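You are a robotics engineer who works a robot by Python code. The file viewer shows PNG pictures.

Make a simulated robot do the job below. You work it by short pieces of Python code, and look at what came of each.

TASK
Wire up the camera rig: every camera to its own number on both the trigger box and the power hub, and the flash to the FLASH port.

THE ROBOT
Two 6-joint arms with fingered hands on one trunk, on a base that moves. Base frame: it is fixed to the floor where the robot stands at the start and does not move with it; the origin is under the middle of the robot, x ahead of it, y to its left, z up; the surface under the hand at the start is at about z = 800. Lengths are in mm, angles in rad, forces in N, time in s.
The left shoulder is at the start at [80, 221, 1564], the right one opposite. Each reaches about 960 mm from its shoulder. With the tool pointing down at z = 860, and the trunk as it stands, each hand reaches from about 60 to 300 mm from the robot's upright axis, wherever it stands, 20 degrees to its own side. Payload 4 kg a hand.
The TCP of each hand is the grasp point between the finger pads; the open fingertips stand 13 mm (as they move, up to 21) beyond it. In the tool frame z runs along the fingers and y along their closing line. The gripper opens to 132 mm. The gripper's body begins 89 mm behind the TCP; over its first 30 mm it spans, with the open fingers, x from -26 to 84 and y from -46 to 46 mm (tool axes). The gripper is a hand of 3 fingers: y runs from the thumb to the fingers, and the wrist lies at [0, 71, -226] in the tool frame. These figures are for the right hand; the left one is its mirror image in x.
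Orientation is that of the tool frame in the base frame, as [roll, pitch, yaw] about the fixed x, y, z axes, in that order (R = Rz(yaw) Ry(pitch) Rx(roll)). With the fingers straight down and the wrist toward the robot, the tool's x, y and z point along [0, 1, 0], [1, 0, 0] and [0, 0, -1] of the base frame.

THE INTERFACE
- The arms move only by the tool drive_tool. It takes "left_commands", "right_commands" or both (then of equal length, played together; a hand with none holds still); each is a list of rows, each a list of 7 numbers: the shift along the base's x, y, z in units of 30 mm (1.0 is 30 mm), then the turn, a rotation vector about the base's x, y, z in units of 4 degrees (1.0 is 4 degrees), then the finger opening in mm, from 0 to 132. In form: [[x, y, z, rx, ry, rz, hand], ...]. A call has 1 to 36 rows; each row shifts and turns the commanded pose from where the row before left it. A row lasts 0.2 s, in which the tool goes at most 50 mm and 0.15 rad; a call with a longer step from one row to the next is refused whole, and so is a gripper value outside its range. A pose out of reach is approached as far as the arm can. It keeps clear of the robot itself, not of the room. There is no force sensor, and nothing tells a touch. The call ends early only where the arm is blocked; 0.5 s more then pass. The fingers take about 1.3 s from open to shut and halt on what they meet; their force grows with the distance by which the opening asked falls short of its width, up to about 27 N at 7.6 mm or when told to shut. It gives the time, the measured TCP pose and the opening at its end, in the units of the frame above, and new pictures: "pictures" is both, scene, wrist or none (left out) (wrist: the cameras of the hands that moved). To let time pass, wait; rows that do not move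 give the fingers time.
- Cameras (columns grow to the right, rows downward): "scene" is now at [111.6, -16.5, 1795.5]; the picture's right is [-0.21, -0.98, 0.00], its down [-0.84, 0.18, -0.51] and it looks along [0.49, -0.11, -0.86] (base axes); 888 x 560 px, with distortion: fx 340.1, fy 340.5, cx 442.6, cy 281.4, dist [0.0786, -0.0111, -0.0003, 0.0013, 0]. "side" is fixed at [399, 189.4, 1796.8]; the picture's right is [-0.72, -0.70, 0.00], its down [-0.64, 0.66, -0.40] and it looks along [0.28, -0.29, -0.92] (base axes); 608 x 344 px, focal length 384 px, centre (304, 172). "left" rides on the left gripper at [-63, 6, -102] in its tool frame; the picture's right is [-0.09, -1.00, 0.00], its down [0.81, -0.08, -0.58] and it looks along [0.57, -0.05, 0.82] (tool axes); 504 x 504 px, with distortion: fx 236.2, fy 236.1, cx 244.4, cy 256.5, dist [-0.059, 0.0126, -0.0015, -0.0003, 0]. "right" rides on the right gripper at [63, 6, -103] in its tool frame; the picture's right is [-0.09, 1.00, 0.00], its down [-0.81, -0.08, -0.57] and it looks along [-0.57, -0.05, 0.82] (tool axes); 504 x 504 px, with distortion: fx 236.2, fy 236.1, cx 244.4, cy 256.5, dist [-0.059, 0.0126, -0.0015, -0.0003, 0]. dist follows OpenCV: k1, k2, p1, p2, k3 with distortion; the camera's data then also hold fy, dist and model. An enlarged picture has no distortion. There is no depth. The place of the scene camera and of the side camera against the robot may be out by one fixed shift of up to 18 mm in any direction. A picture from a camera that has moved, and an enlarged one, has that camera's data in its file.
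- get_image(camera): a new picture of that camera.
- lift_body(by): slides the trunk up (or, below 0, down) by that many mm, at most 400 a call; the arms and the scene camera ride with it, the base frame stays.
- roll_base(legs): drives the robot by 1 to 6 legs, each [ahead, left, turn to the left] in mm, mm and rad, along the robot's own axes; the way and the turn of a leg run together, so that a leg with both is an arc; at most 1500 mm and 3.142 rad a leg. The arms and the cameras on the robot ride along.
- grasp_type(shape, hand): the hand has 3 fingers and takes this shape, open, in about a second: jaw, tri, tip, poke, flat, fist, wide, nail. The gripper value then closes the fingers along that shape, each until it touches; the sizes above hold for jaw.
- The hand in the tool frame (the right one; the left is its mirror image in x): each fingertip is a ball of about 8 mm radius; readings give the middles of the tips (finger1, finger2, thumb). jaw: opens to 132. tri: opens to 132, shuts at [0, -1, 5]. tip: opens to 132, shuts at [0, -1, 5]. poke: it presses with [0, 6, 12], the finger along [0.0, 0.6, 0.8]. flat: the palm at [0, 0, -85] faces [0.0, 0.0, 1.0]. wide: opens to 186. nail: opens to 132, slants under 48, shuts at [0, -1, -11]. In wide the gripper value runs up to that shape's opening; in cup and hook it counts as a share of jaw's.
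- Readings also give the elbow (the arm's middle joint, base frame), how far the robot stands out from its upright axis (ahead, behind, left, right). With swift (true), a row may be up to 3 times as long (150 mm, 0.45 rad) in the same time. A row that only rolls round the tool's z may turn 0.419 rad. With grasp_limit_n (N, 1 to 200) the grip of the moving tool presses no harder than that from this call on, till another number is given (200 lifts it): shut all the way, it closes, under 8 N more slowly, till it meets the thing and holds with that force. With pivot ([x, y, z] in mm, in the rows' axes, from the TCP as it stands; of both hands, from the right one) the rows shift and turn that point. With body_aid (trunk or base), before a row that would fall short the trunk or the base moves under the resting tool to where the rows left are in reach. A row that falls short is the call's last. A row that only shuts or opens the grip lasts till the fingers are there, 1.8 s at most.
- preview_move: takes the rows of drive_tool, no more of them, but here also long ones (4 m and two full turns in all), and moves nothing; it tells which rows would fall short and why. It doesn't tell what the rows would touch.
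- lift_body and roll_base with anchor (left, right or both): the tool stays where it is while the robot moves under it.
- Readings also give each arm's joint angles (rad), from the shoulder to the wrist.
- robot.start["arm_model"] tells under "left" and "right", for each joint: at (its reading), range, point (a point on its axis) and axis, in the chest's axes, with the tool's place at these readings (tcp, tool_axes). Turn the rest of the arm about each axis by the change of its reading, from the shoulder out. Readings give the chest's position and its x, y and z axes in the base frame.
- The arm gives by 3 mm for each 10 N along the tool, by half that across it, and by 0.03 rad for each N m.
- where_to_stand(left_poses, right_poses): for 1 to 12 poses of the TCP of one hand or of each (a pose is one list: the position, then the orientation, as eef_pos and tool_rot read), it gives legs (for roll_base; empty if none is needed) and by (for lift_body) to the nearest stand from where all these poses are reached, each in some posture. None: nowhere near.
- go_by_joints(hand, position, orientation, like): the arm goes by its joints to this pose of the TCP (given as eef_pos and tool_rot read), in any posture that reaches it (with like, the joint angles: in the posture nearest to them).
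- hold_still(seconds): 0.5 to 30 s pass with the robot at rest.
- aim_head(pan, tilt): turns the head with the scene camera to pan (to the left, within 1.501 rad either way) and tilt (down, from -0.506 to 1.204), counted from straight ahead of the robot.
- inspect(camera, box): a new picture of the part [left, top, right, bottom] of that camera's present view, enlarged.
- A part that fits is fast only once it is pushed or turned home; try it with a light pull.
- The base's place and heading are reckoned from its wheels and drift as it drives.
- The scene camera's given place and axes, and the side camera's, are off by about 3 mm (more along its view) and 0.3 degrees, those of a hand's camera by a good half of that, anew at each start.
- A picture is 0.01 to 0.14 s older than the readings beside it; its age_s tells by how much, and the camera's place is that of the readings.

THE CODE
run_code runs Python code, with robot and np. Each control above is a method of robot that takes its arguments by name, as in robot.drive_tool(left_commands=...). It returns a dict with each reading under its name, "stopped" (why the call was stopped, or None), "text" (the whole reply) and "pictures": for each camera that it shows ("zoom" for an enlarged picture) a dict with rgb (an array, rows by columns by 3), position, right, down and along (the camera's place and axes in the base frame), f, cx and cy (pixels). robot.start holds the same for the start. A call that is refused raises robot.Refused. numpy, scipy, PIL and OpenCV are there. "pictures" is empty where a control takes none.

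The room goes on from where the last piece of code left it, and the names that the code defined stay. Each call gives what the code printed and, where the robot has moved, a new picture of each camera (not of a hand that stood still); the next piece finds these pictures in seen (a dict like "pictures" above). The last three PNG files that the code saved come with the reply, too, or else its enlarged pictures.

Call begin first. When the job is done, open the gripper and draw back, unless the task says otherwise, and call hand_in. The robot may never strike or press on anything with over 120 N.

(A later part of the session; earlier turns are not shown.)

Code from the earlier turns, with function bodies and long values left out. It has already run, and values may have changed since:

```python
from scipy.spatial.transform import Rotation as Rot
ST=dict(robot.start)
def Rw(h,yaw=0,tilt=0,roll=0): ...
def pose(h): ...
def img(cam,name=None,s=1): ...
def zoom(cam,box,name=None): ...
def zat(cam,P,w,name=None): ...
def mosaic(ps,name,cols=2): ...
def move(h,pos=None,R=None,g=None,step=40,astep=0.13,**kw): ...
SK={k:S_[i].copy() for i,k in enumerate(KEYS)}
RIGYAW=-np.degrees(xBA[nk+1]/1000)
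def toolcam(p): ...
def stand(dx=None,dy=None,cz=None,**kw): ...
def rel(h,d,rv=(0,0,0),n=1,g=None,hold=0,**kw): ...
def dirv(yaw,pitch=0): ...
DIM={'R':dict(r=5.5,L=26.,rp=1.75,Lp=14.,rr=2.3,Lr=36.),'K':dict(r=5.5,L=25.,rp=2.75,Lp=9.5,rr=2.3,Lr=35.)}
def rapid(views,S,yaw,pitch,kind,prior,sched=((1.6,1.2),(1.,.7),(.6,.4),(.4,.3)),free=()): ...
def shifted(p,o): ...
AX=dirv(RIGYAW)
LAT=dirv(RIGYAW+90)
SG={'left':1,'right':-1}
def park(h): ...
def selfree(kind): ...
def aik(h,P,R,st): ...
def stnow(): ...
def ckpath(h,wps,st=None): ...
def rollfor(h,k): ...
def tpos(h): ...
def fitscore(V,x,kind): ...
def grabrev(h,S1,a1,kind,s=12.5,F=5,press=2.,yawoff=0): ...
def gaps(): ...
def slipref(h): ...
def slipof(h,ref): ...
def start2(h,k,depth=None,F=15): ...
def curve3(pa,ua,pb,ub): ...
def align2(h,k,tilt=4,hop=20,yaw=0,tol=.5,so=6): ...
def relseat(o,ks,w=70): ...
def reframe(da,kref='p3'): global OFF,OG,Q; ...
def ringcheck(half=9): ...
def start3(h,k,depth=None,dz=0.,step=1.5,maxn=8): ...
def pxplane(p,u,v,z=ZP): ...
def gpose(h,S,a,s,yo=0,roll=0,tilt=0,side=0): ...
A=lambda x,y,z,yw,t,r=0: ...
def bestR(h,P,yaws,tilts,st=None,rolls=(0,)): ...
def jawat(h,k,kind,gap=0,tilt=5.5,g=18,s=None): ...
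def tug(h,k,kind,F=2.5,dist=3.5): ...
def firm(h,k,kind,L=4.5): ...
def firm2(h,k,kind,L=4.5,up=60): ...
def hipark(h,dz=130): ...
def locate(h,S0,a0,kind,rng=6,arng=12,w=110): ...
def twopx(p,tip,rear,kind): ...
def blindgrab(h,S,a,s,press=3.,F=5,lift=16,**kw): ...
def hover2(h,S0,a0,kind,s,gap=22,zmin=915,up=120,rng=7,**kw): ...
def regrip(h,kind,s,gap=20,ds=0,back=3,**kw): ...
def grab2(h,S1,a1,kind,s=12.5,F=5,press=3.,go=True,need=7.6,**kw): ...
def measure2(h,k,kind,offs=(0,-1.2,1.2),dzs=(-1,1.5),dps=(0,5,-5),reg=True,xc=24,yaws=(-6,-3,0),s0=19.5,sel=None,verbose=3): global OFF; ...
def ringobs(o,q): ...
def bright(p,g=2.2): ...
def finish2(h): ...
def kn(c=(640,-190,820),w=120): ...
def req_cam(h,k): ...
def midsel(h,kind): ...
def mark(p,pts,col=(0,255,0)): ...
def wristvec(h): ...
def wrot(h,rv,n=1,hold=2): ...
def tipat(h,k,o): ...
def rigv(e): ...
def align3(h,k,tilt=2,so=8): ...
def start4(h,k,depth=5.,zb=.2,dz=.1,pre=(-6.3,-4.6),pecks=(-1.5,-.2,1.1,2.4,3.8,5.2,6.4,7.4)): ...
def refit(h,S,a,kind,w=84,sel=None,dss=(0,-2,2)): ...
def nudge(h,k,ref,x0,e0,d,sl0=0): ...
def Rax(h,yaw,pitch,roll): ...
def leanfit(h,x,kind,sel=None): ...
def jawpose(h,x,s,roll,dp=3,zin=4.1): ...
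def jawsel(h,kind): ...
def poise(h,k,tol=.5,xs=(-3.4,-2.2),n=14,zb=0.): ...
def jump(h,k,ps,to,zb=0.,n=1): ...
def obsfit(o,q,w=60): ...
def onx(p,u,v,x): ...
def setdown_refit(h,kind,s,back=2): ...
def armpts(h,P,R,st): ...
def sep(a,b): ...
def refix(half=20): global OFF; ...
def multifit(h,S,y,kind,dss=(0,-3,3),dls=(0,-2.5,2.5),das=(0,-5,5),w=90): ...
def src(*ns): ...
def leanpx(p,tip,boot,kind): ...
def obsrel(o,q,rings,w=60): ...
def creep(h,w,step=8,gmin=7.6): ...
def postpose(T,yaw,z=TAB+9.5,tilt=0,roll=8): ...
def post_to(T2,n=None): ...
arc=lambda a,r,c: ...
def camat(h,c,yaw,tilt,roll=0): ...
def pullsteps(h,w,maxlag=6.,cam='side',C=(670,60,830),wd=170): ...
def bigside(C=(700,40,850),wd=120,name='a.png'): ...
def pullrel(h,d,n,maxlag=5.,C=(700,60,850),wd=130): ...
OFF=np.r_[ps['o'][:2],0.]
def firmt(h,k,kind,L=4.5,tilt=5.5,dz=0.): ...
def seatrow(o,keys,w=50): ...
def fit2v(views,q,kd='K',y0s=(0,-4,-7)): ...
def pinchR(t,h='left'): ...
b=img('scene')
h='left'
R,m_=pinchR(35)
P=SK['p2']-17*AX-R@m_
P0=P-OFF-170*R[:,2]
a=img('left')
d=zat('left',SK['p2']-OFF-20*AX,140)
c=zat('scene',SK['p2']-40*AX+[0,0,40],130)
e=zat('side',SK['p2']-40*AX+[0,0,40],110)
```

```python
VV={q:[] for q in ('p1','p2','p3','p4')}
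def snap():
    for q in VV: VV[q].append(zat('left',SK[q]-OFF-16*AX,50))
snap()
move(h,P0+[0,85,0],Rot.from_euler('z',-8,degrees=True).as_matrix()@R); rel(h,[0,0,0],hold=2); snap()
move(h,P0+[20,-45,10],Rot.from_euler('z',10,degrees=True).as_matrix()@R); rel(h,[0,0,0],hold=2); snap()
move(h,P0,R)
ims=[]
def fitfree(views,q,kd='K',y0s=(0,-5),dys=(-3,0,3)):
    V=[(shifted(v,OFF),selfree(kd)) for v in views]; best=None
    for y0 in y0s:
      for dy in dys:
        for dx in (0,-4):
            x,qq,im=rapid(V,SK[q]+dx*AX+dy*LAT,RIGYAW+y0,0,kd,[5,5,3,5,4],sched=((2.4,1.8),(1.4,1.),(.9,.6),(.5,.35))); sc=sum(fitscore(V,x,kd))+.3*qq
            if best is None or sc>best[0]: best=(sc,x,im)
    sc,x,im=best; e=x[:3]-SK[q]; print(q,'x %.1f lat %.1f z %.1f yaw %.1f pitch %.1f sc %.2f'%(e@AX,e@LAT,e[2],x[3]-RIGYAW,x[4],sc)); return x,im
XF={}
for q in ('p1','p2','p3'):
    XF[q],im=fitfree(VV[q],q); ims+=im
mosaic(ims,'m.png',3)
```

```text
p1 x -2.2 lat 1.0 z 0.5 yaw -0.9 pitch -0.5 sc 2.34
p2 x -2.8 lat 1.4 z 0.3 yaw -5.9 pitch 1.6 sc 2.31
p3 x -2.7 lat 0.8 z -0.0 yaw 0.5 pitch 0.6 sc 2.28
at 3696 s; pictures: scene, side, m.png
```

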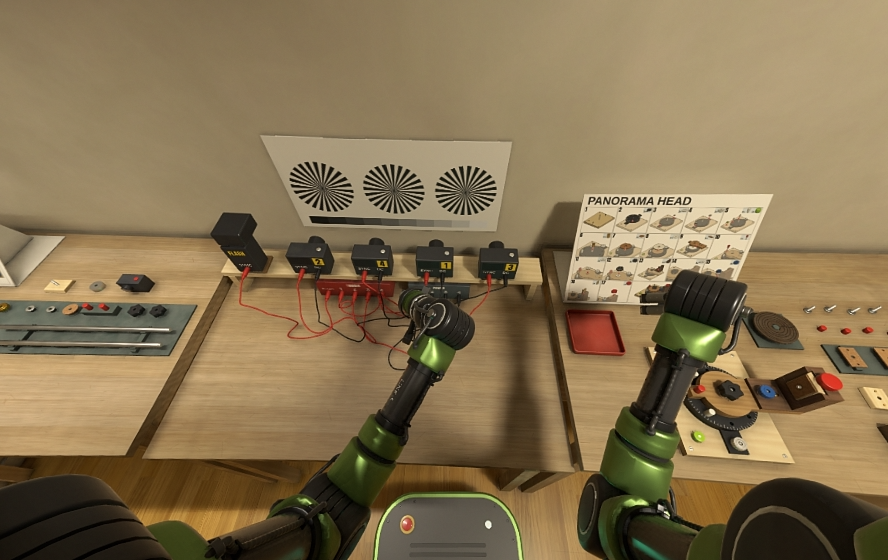

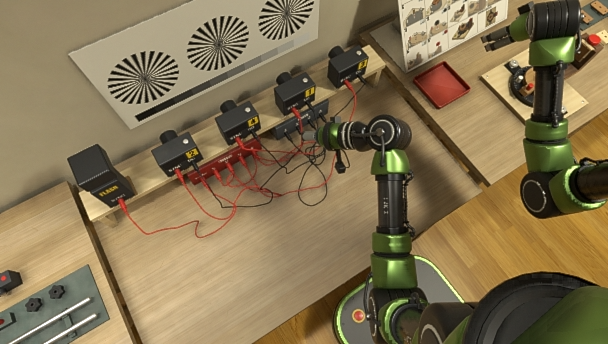

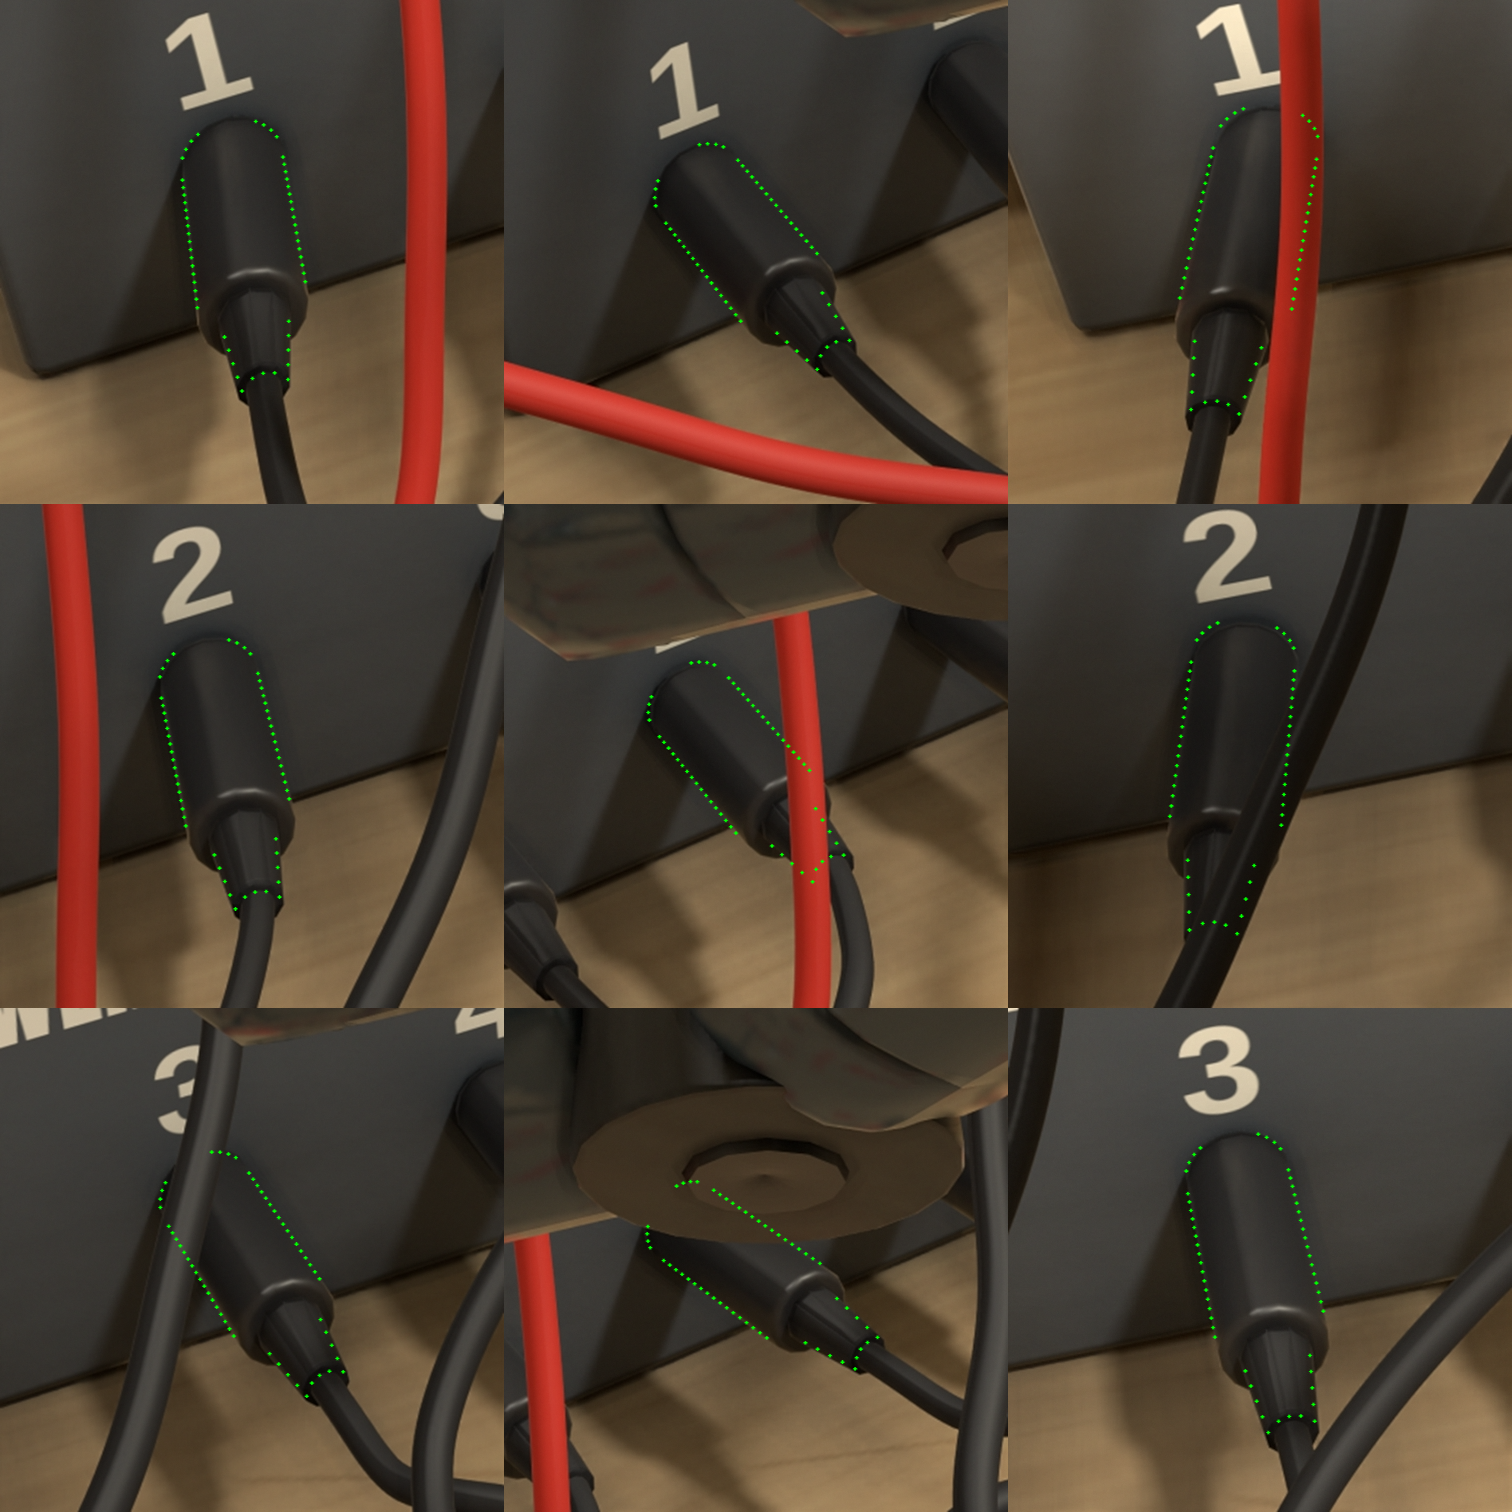

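```python
x2=XF['p2']; C2=x2[:3]-17*dirv(x2[3],x2[4])-OFF; PT=C2-R@m_; print(C2,PT)
move(h,PT-85*R[:,2]+[0,3,0],R,g=28,step=15); rel(h,[0,0,0],hold=2)
print(tpos(h)-(PT-85*R[:,2]), {k:ST[k] for k in ST if k.startswith('left') and ('finger' in k or 'thumb' in k or 'tip' in k)})
a=img('left'); d=toolcam(zoom(h,[160,120,360,320])); e=zat('side',SK['p2']-40*AX+[0,0,40],90)
c=zat('right',SK['p2']-40*AX+[0,0,40],130)
mosaic([a,d,e],'m.png',3)
```

```text
[ 774.37 -114.91  823.6 ] [ 767.11 -112.52  823.82]
[0.17 5.47 2.18] {'left_finger_gap': 28.8, 'left_fingertips': [[-12.0, 22.9, 5.1], [11.5, 22.4, 5.0], [0.2, -23.0, 3.5]]}
at 3698 s; pictures: scene, left, side, m.png
```

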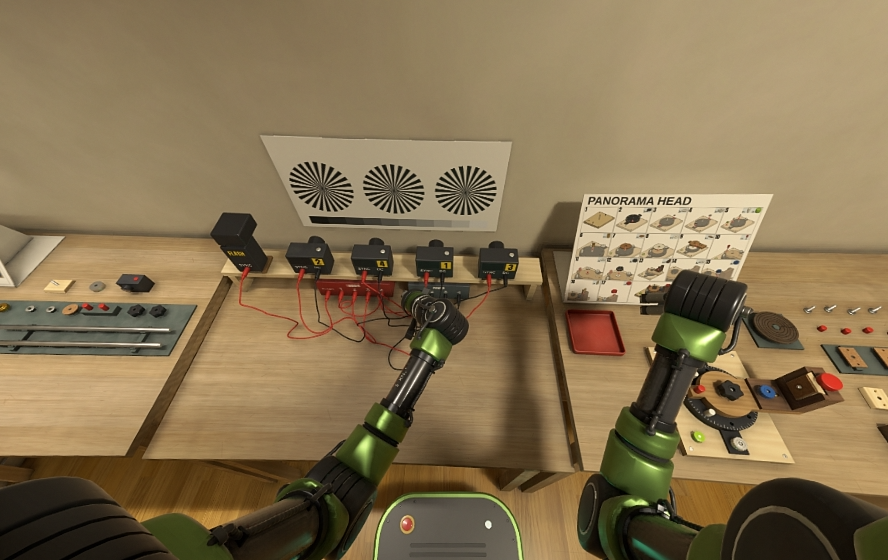

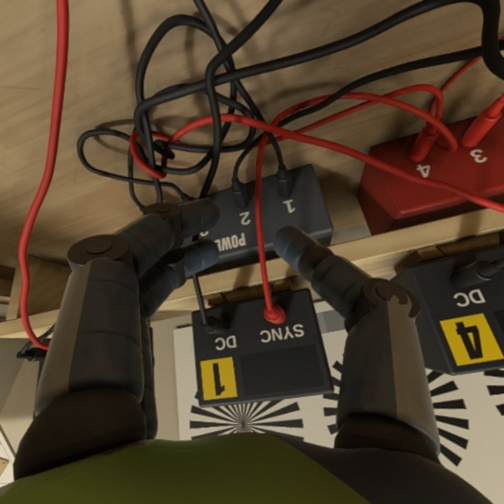

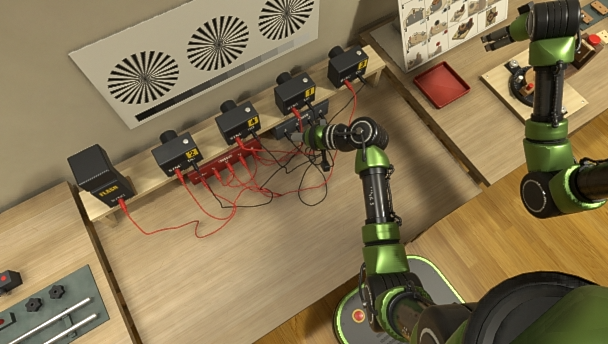

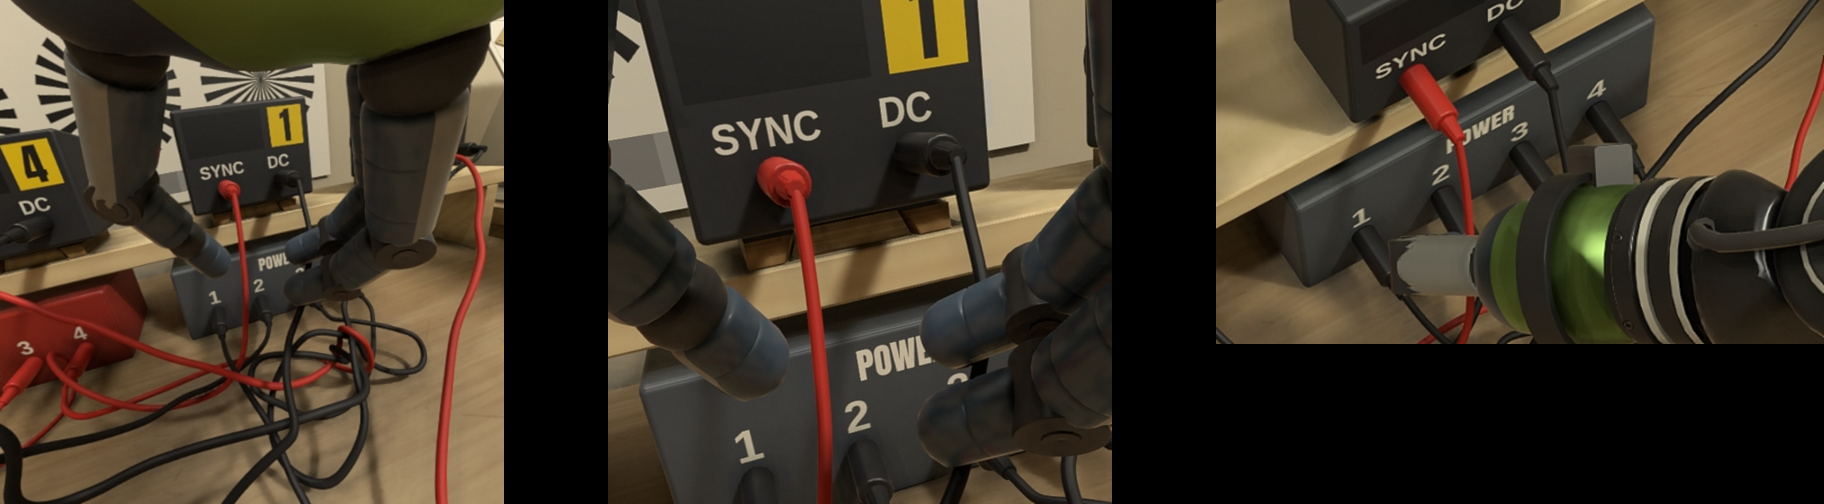

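```python
def lookp():
    a=img('left'); d=toolcam(zoom(h,[160,120,360,320])); e=zat('side',SK['p2']-40*AX+[0,0,50],90)
    return [a,d,e]
move(h,PT-50*R[:,2]+[0,3,0],R,g=24,step=8); rel(h,[0,0,0],hold=2)
print(tpos(h)-(PT-50*R[:,2]))
mosaic(lookp(),'m.png',3)
```

```text
[0.99 2.83 0.97]
at 3700 s; pictures: scene, left, side, m.png
```

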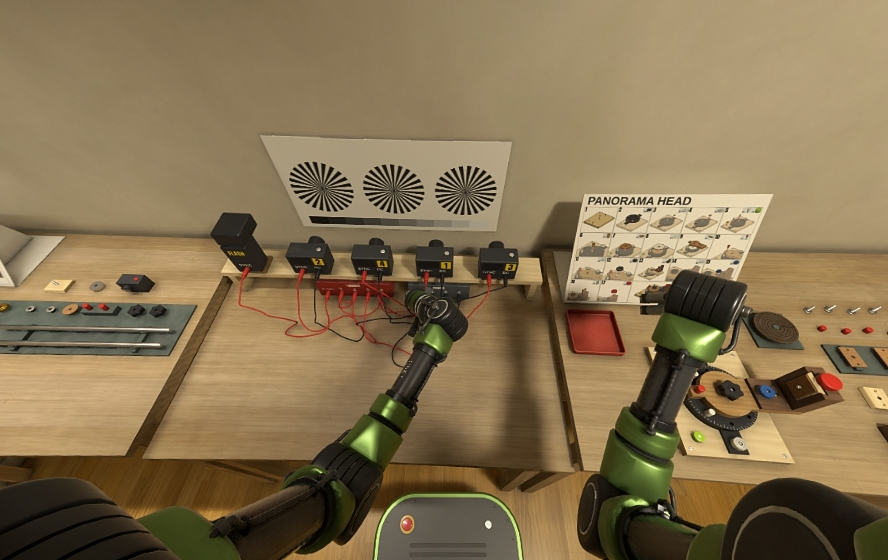

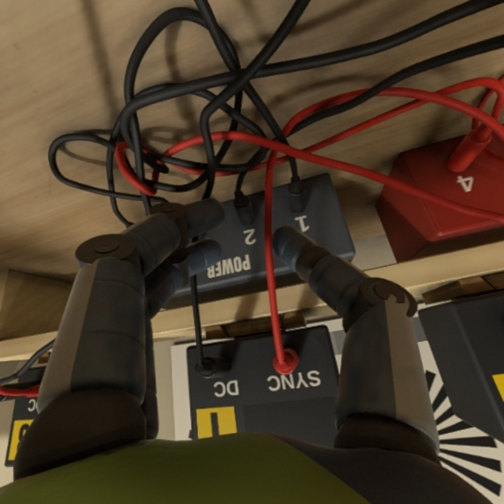

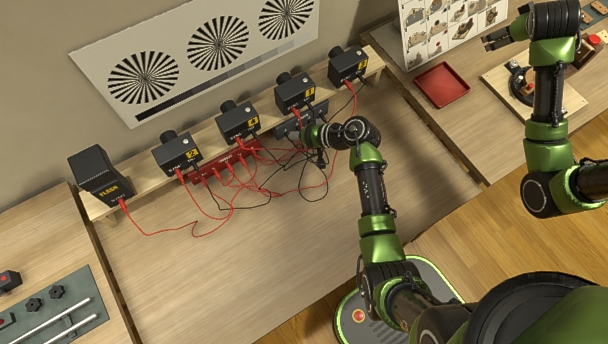

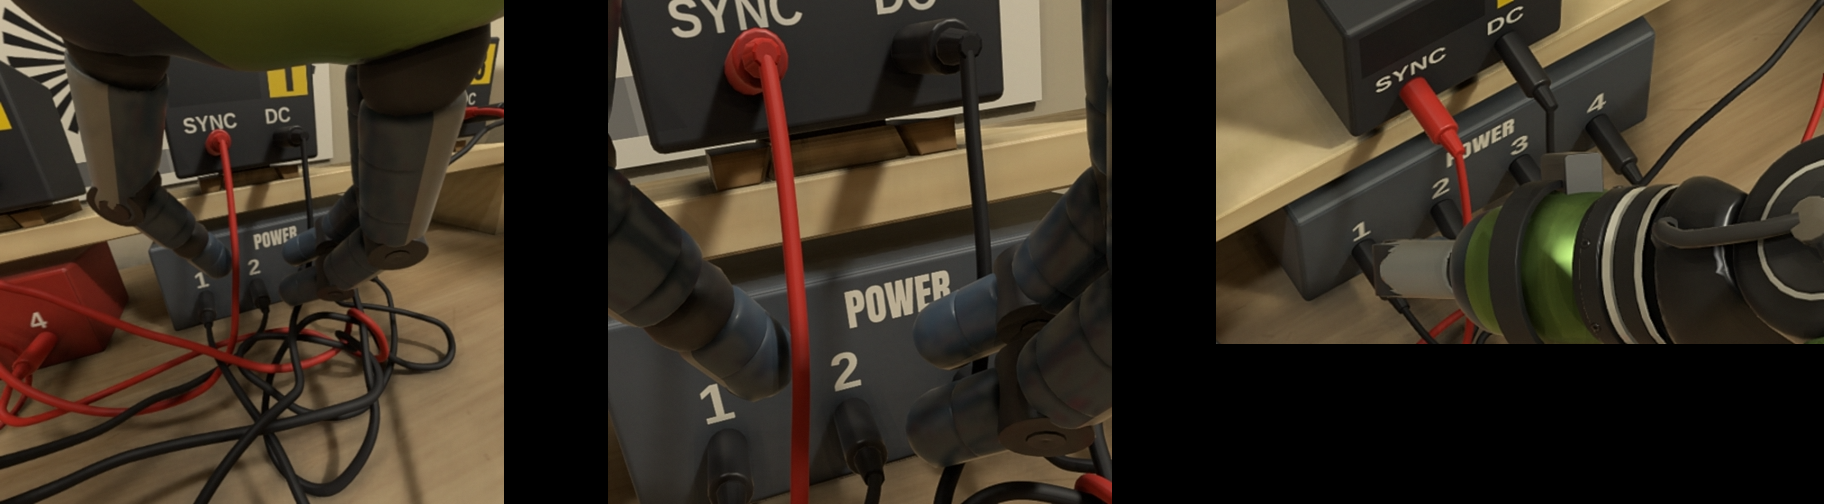

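```python
move(h,PT-22*R[:,2]+[0,1.5,0],R,g=21,step=6); rel(h,[0,0,0],hold=2)
print(tpos(h)-(PT-22*R[:,2]), ST['left_fingertips'])
mosaic(lookp(),'m.png',3)
```

```text
[0.83 0.43 3.99] [[-13.1, 18.7, 5.0], [12.3, 19.1, 5.2], [-0.6, -18.9, 4.0]]
at 3703 s; pictures: scene, left, side, m.png
```

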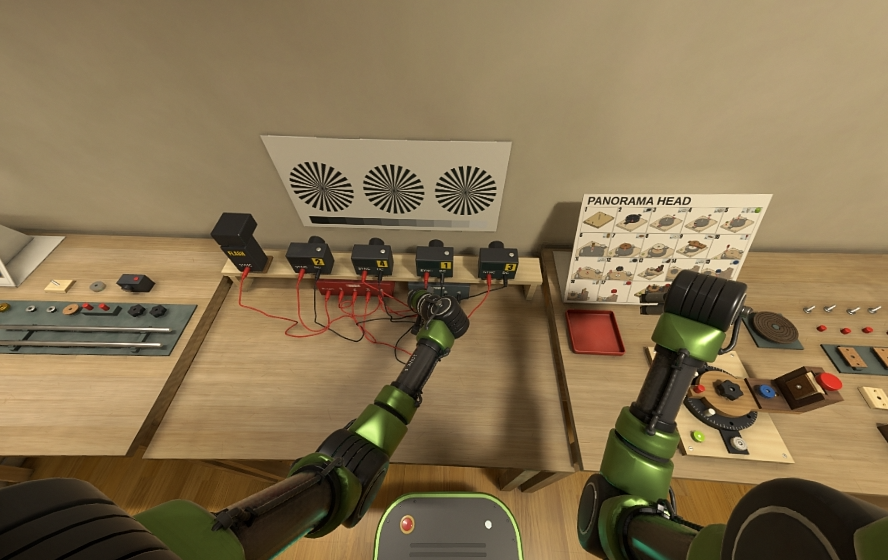

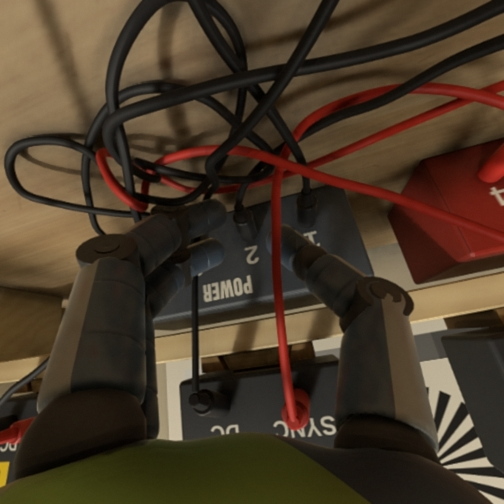

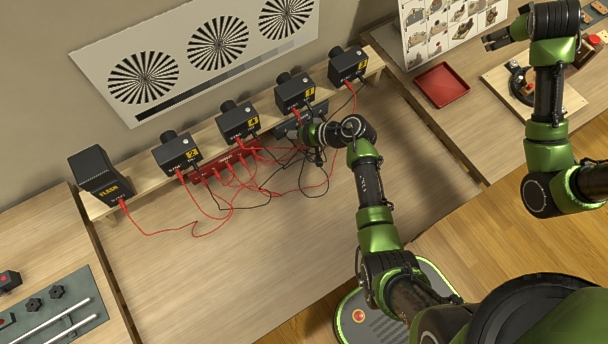

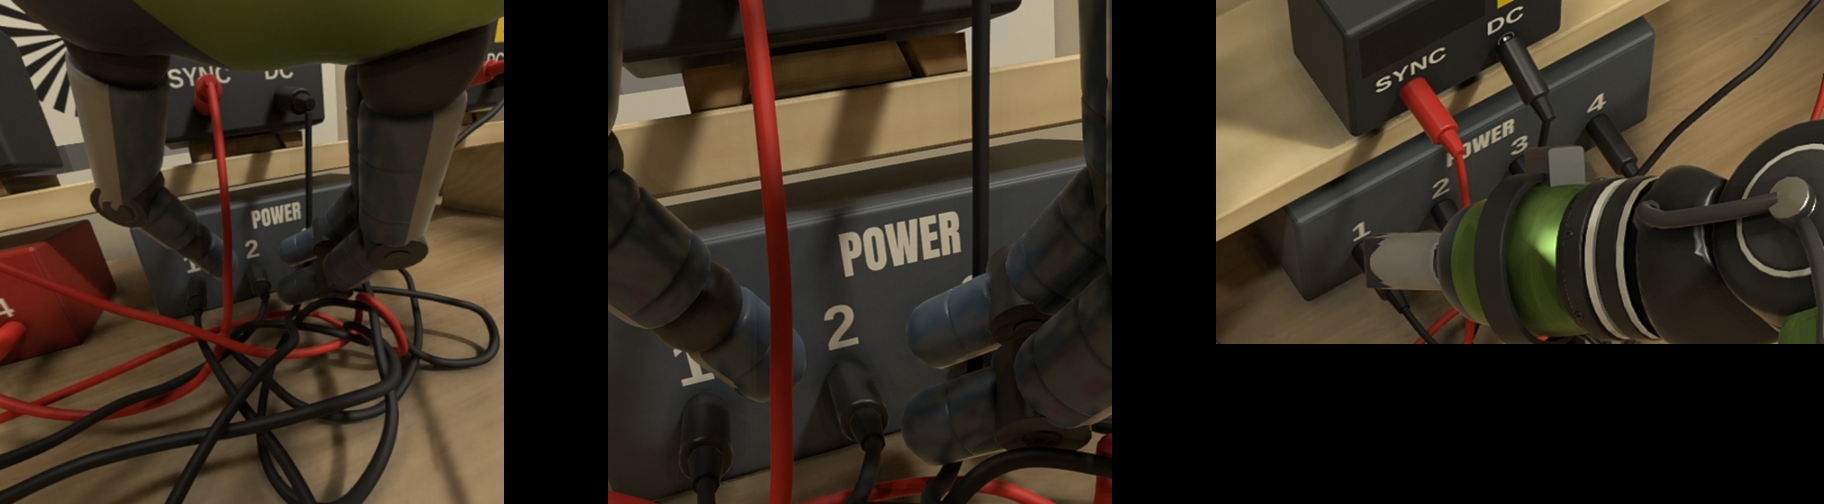

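```python
a=zat('side',SK['c1d']-16*AX,36); b=toolcam(zat('left',SK['c1d']-OFF-16*AX,70)); c=zat('scene',SK['c1d']-16*AX,45)
mosaic([a,b,c],'m.png',2)
```

```text
at 3703 s; pictures: m.png
```

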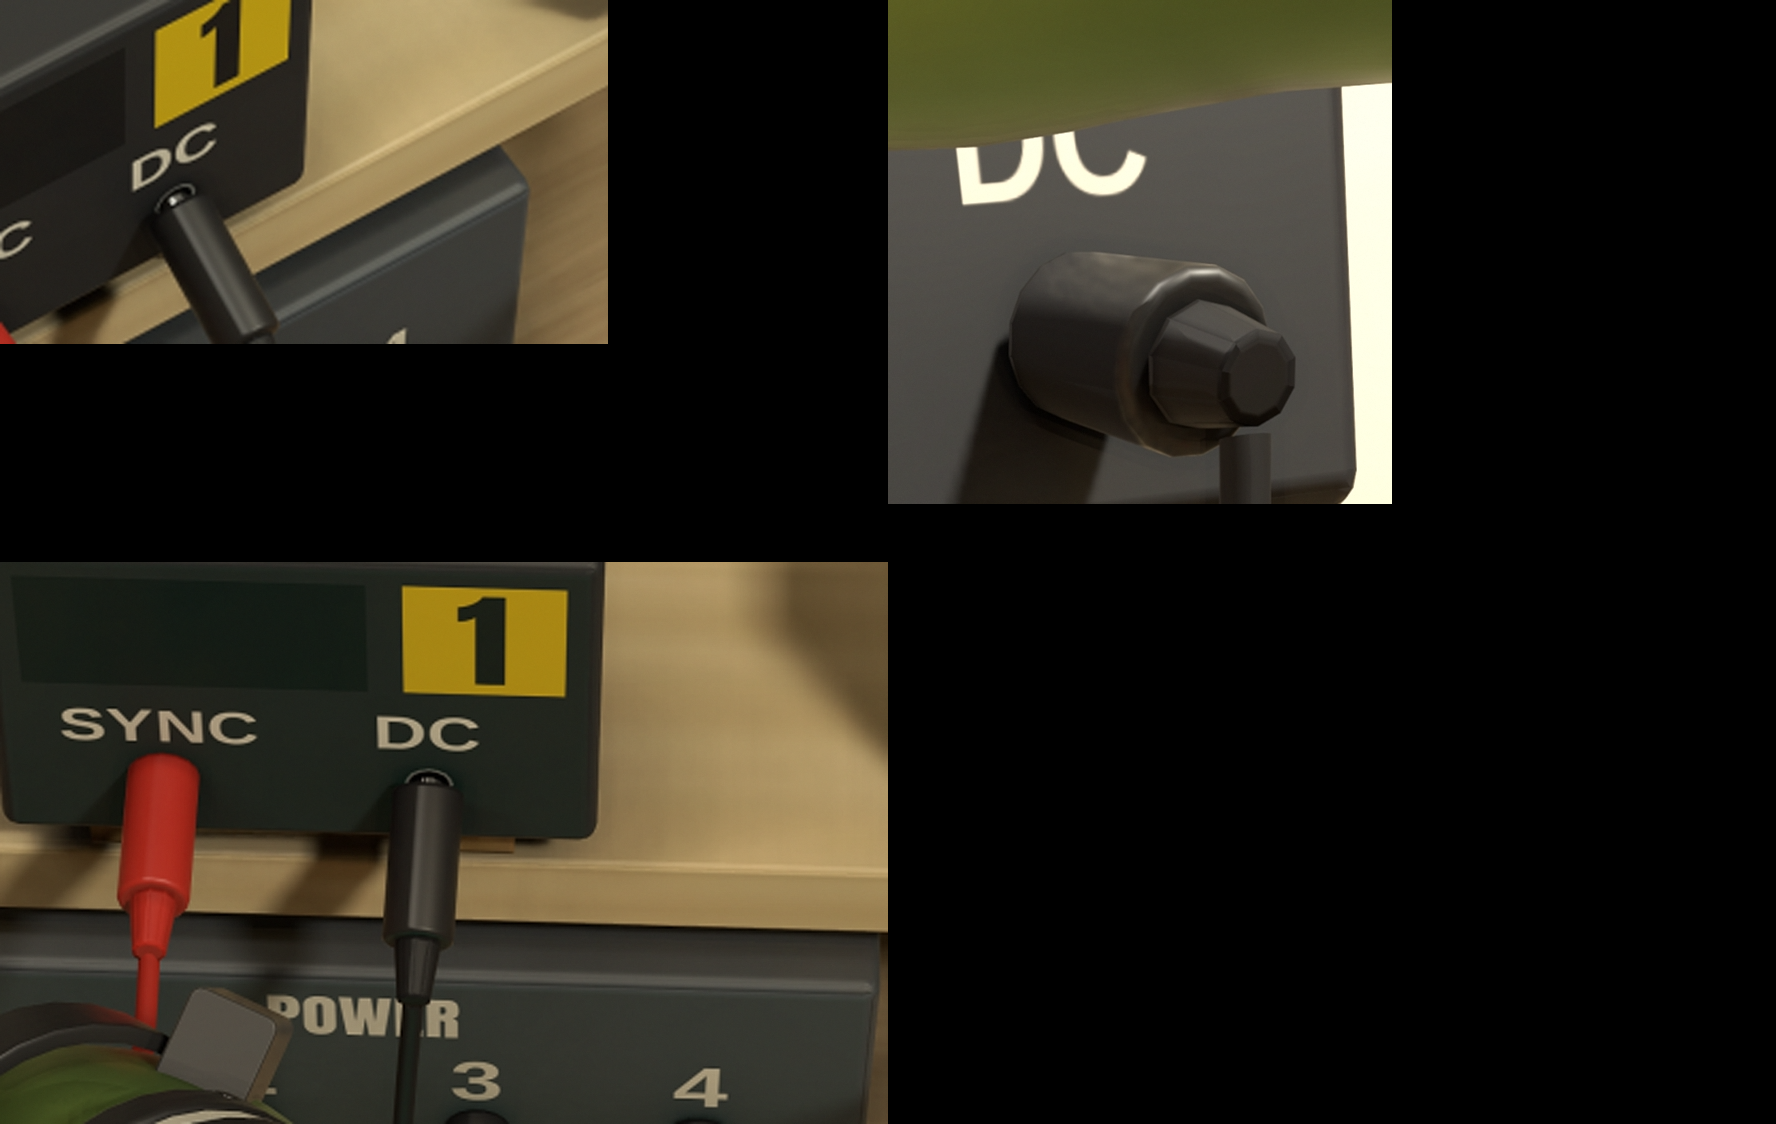

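```python
move(h,PT-50*R[:,2]+[0,3,0],R,step=7); rel(h,[0,0,0],hold=2)
print(tpos(h)-(PT-50*R[:,2]))
a=zat('side',SK['c1d']-16*AX,36); b=toolcam(zat('left',SK['c1d']-OFF-16*AX,70)); c=zat('scene',SK['c1d']-16*AX,45)
mosaic([a,b,c,lookp()[1]],'m.png',2)
```

```text
[-0.1   3.31 -4.2 ]
at 3705 s; pictures: scene, left, side, m.png
```

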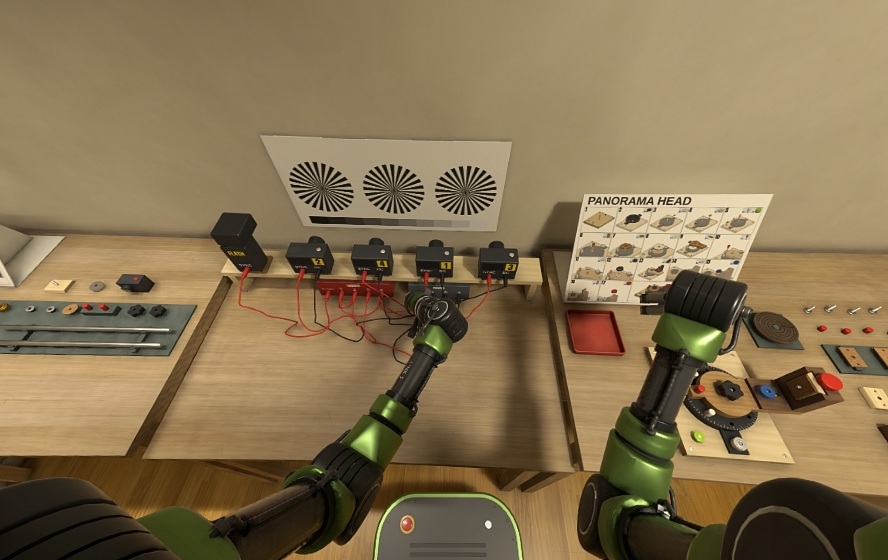

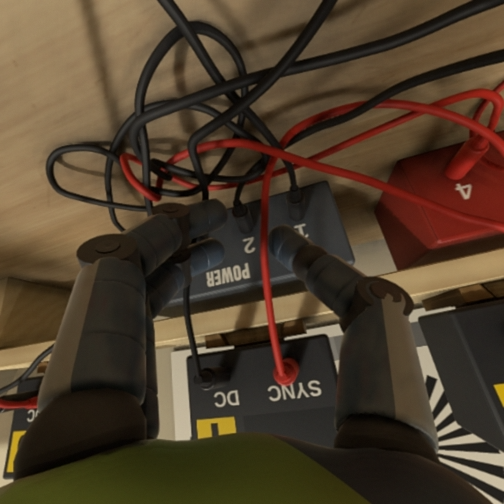

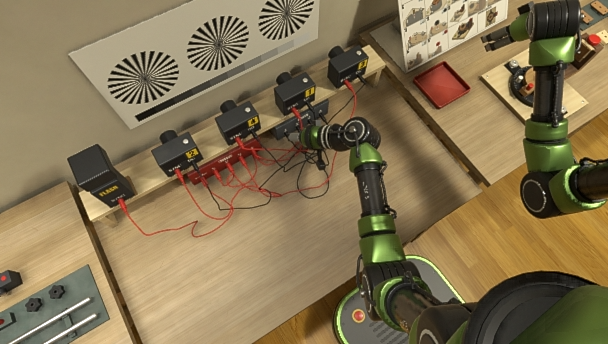

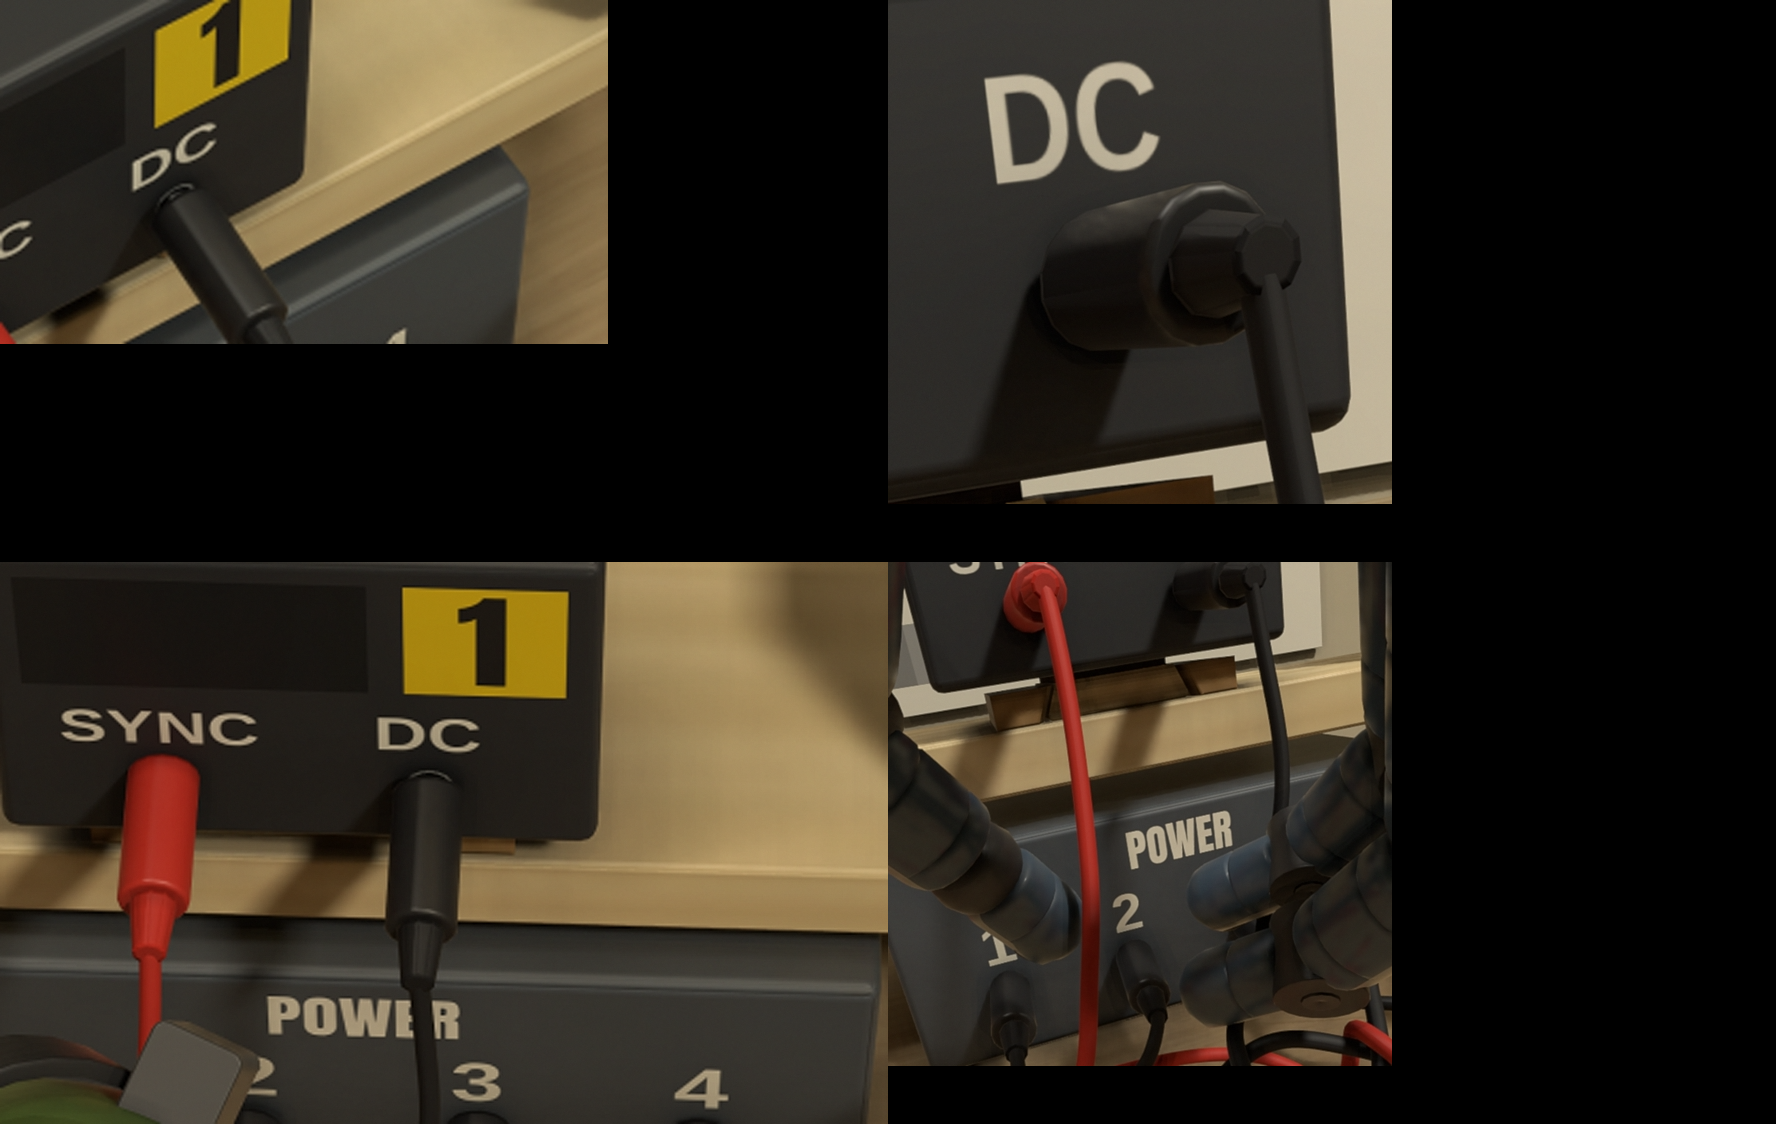

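```python
move(h,PT-85*R[:,2]+[0,3,0],R,g=26,step=9); move(h,PT-170*R[:,2],R,step=20); rel(h,[0,0,0],hold=3)
CV=[img('left')]
for st in [(108,-175,1420),(108,-175,1480),(108,-175,1520),(108,-120,1480)]:
    Rq=Rw(h,RIGYAW,5.5,3); print(st,aik(h,SK['c1d']-22*AX,Rq,np.array(st))[0],aik(h,SK['c1d']-60*AX+[0,0,40],Rq,np.array(st))[0],aik(h,PT,R,np.array(st))[0])
a=zat('side',SK['c1d']-16*AX,36); c=zat('scene',SK['c1d']-40*AX,110)
mosaic([CV[0],toolcam(zoom(h,[150,40,350,240])),a,c],'m.png',2)
```

```text
(108, -175, 1420) 0.18045517408921907 0.005604494235095903 0.44218357662871244
(108, -175, 1480) 0.04272961587302736 0.12684740042260279 0.27221017756309623
(108, -175, 1520) -0.253889437617907 0.22288336090044525 0.09122730364889838
(108, -120, 1480) -0.27483285328692036 0.14336040440916853 0.16346641352968028
at 3709 s; pictures: scene, left, side, m.png
```

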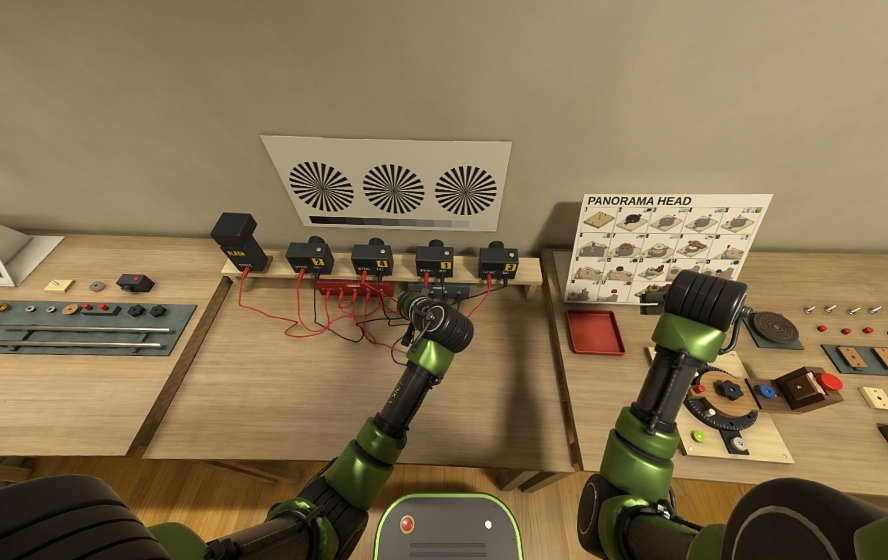

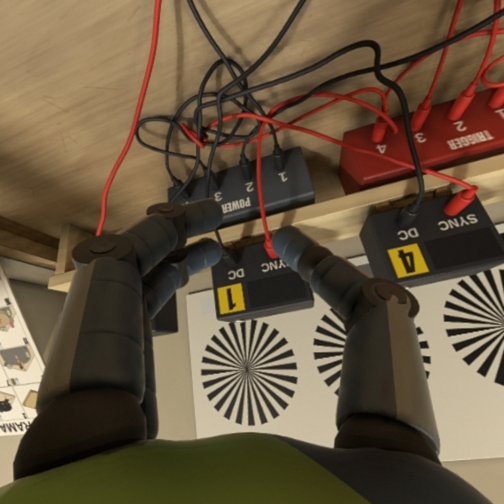

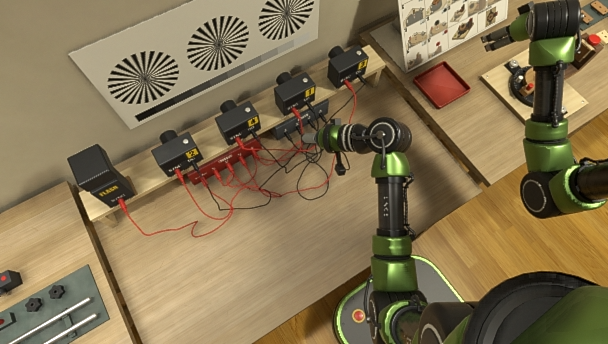

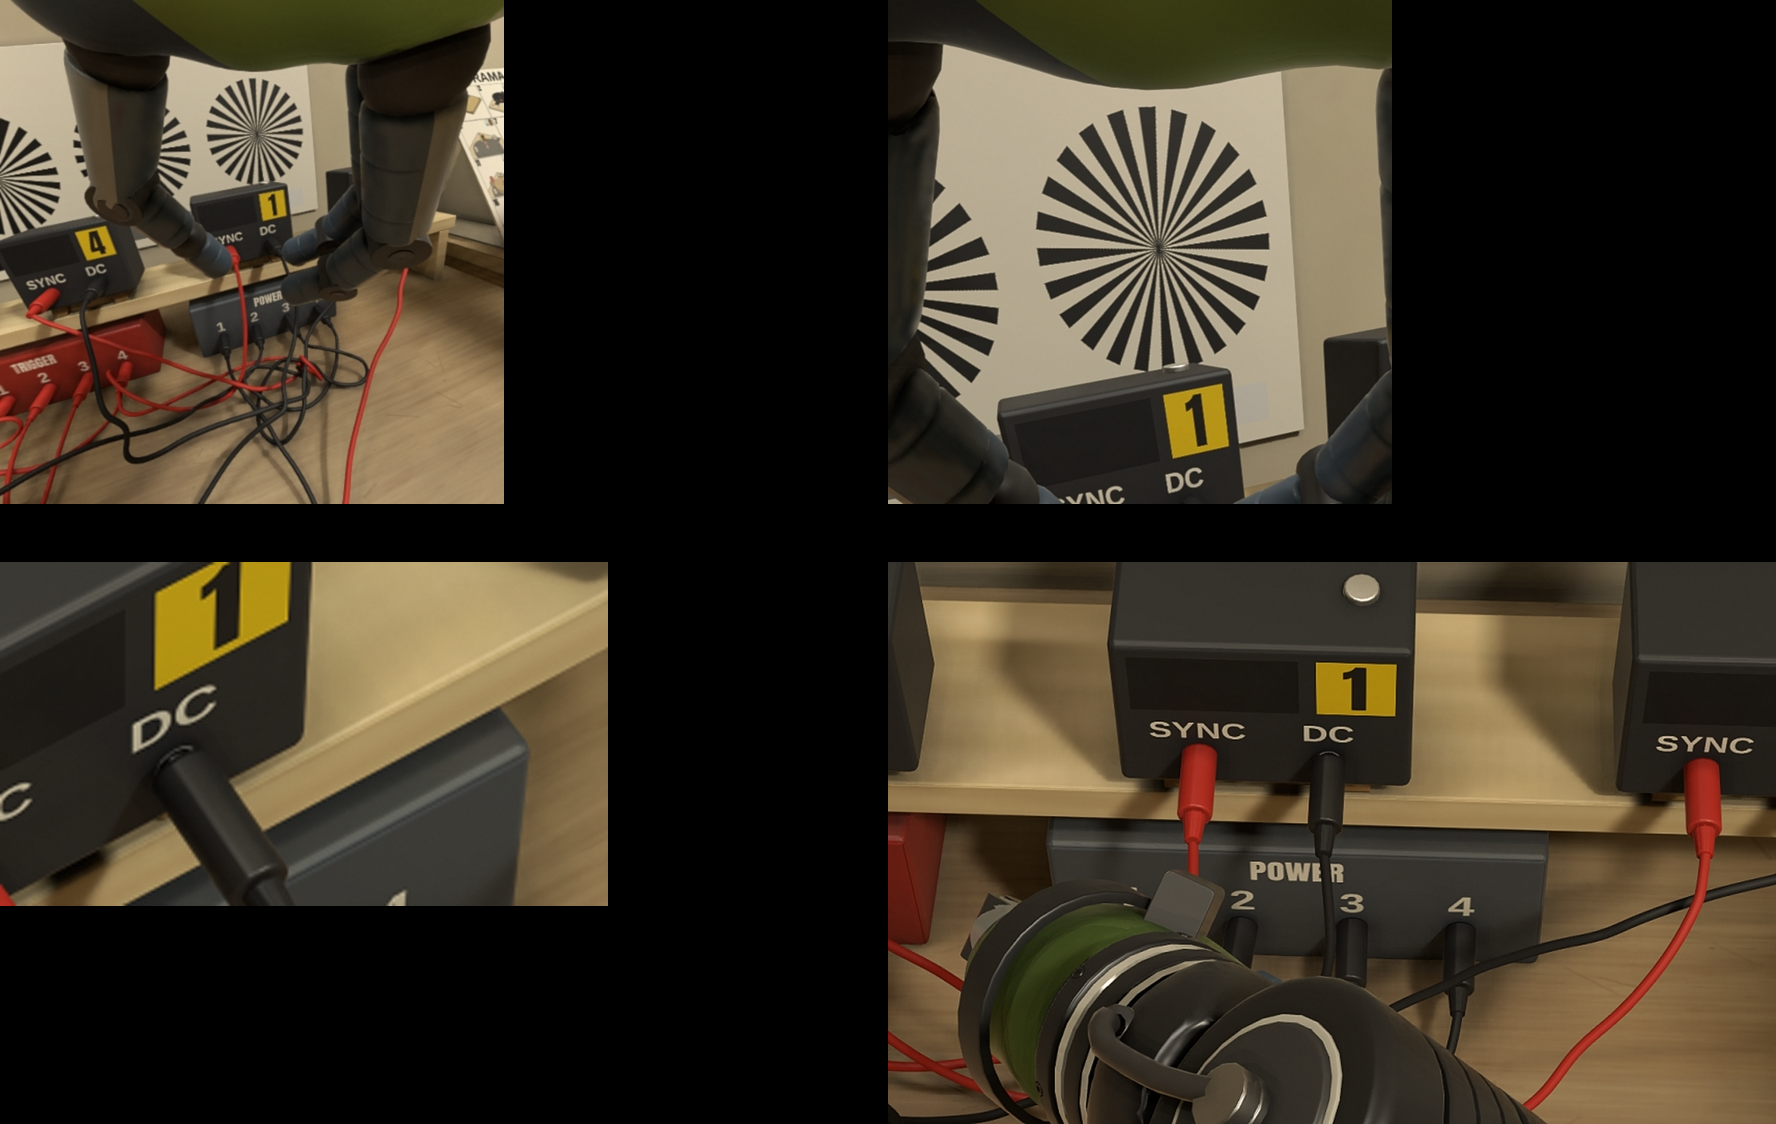

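```python
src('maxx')
for hh in ('left','right'):
  for tl in (5.5,9,12):
    res=[]
    Rq=Rw(hh,RIGYAW,tl,rollfor(hh,'c1d')[1])
    for bx in (108,130,150):
      for by in range(-500,200,25):
        for cz in (1420,1450,1480,1510,1540):
            st=np.array([bx,by,cz]); S_=SK['c1d']-OFF
            m=min(aik(hh,S_+d,Rq,st)[0] for d in (-18*AX+[0,0,4],-26*AX+[0,0,28],-60*AX+[0,0,40]))
            res.append((round(m,2),bx,by,cz))
    res.sort(reverse=True); print(hh,tl,rollfor(hh,'c1d'),res[:3],[r for r in res if r[1]==108][:3])
```

```text
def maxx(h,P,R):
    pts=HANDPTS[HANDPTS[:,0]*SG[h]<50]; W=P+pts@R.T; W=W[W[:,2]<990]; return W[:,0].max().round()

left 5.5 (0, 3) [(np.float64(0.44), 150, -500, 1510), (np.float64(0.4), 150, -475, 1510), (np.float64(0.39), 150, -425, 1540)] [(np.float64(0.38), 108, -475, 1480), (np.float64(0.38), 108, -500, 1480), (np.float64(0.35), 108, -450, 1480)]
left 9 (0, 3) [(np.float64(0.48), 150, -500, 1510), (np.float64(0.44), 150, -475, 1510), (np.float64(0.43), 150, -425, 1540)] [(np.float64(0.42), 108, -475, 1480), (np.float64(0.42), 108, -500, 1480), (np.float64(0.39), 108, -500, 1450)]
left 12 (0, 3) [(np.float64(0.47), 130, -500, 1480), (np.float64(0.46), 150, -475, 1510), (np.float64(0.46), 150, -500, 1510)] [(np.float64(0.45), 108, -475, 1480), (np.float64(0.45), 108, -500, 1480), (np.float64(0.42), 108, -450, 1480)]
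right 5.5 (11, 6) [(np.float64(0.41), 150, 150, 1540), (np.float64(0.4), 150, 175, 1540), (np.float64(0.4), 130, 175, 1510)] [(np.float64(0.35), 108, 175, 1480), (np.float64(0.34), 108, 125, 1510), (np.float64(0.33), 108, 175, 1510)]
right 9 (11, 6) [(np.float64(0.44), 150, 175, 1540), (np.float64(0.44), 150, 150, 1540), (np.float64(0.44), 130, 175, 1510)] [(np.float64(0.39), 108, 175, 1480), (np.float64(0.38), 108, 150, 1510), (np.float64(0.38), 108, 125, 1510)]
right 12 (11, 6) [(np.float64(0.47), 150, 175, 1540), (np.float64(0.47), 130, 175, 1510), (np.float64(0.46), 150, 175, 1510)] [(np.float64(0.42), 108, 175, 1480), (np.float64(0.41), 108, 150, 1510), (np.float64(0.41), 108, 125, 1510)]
at 3709 s; pictures: none, as the robot has not moved
```

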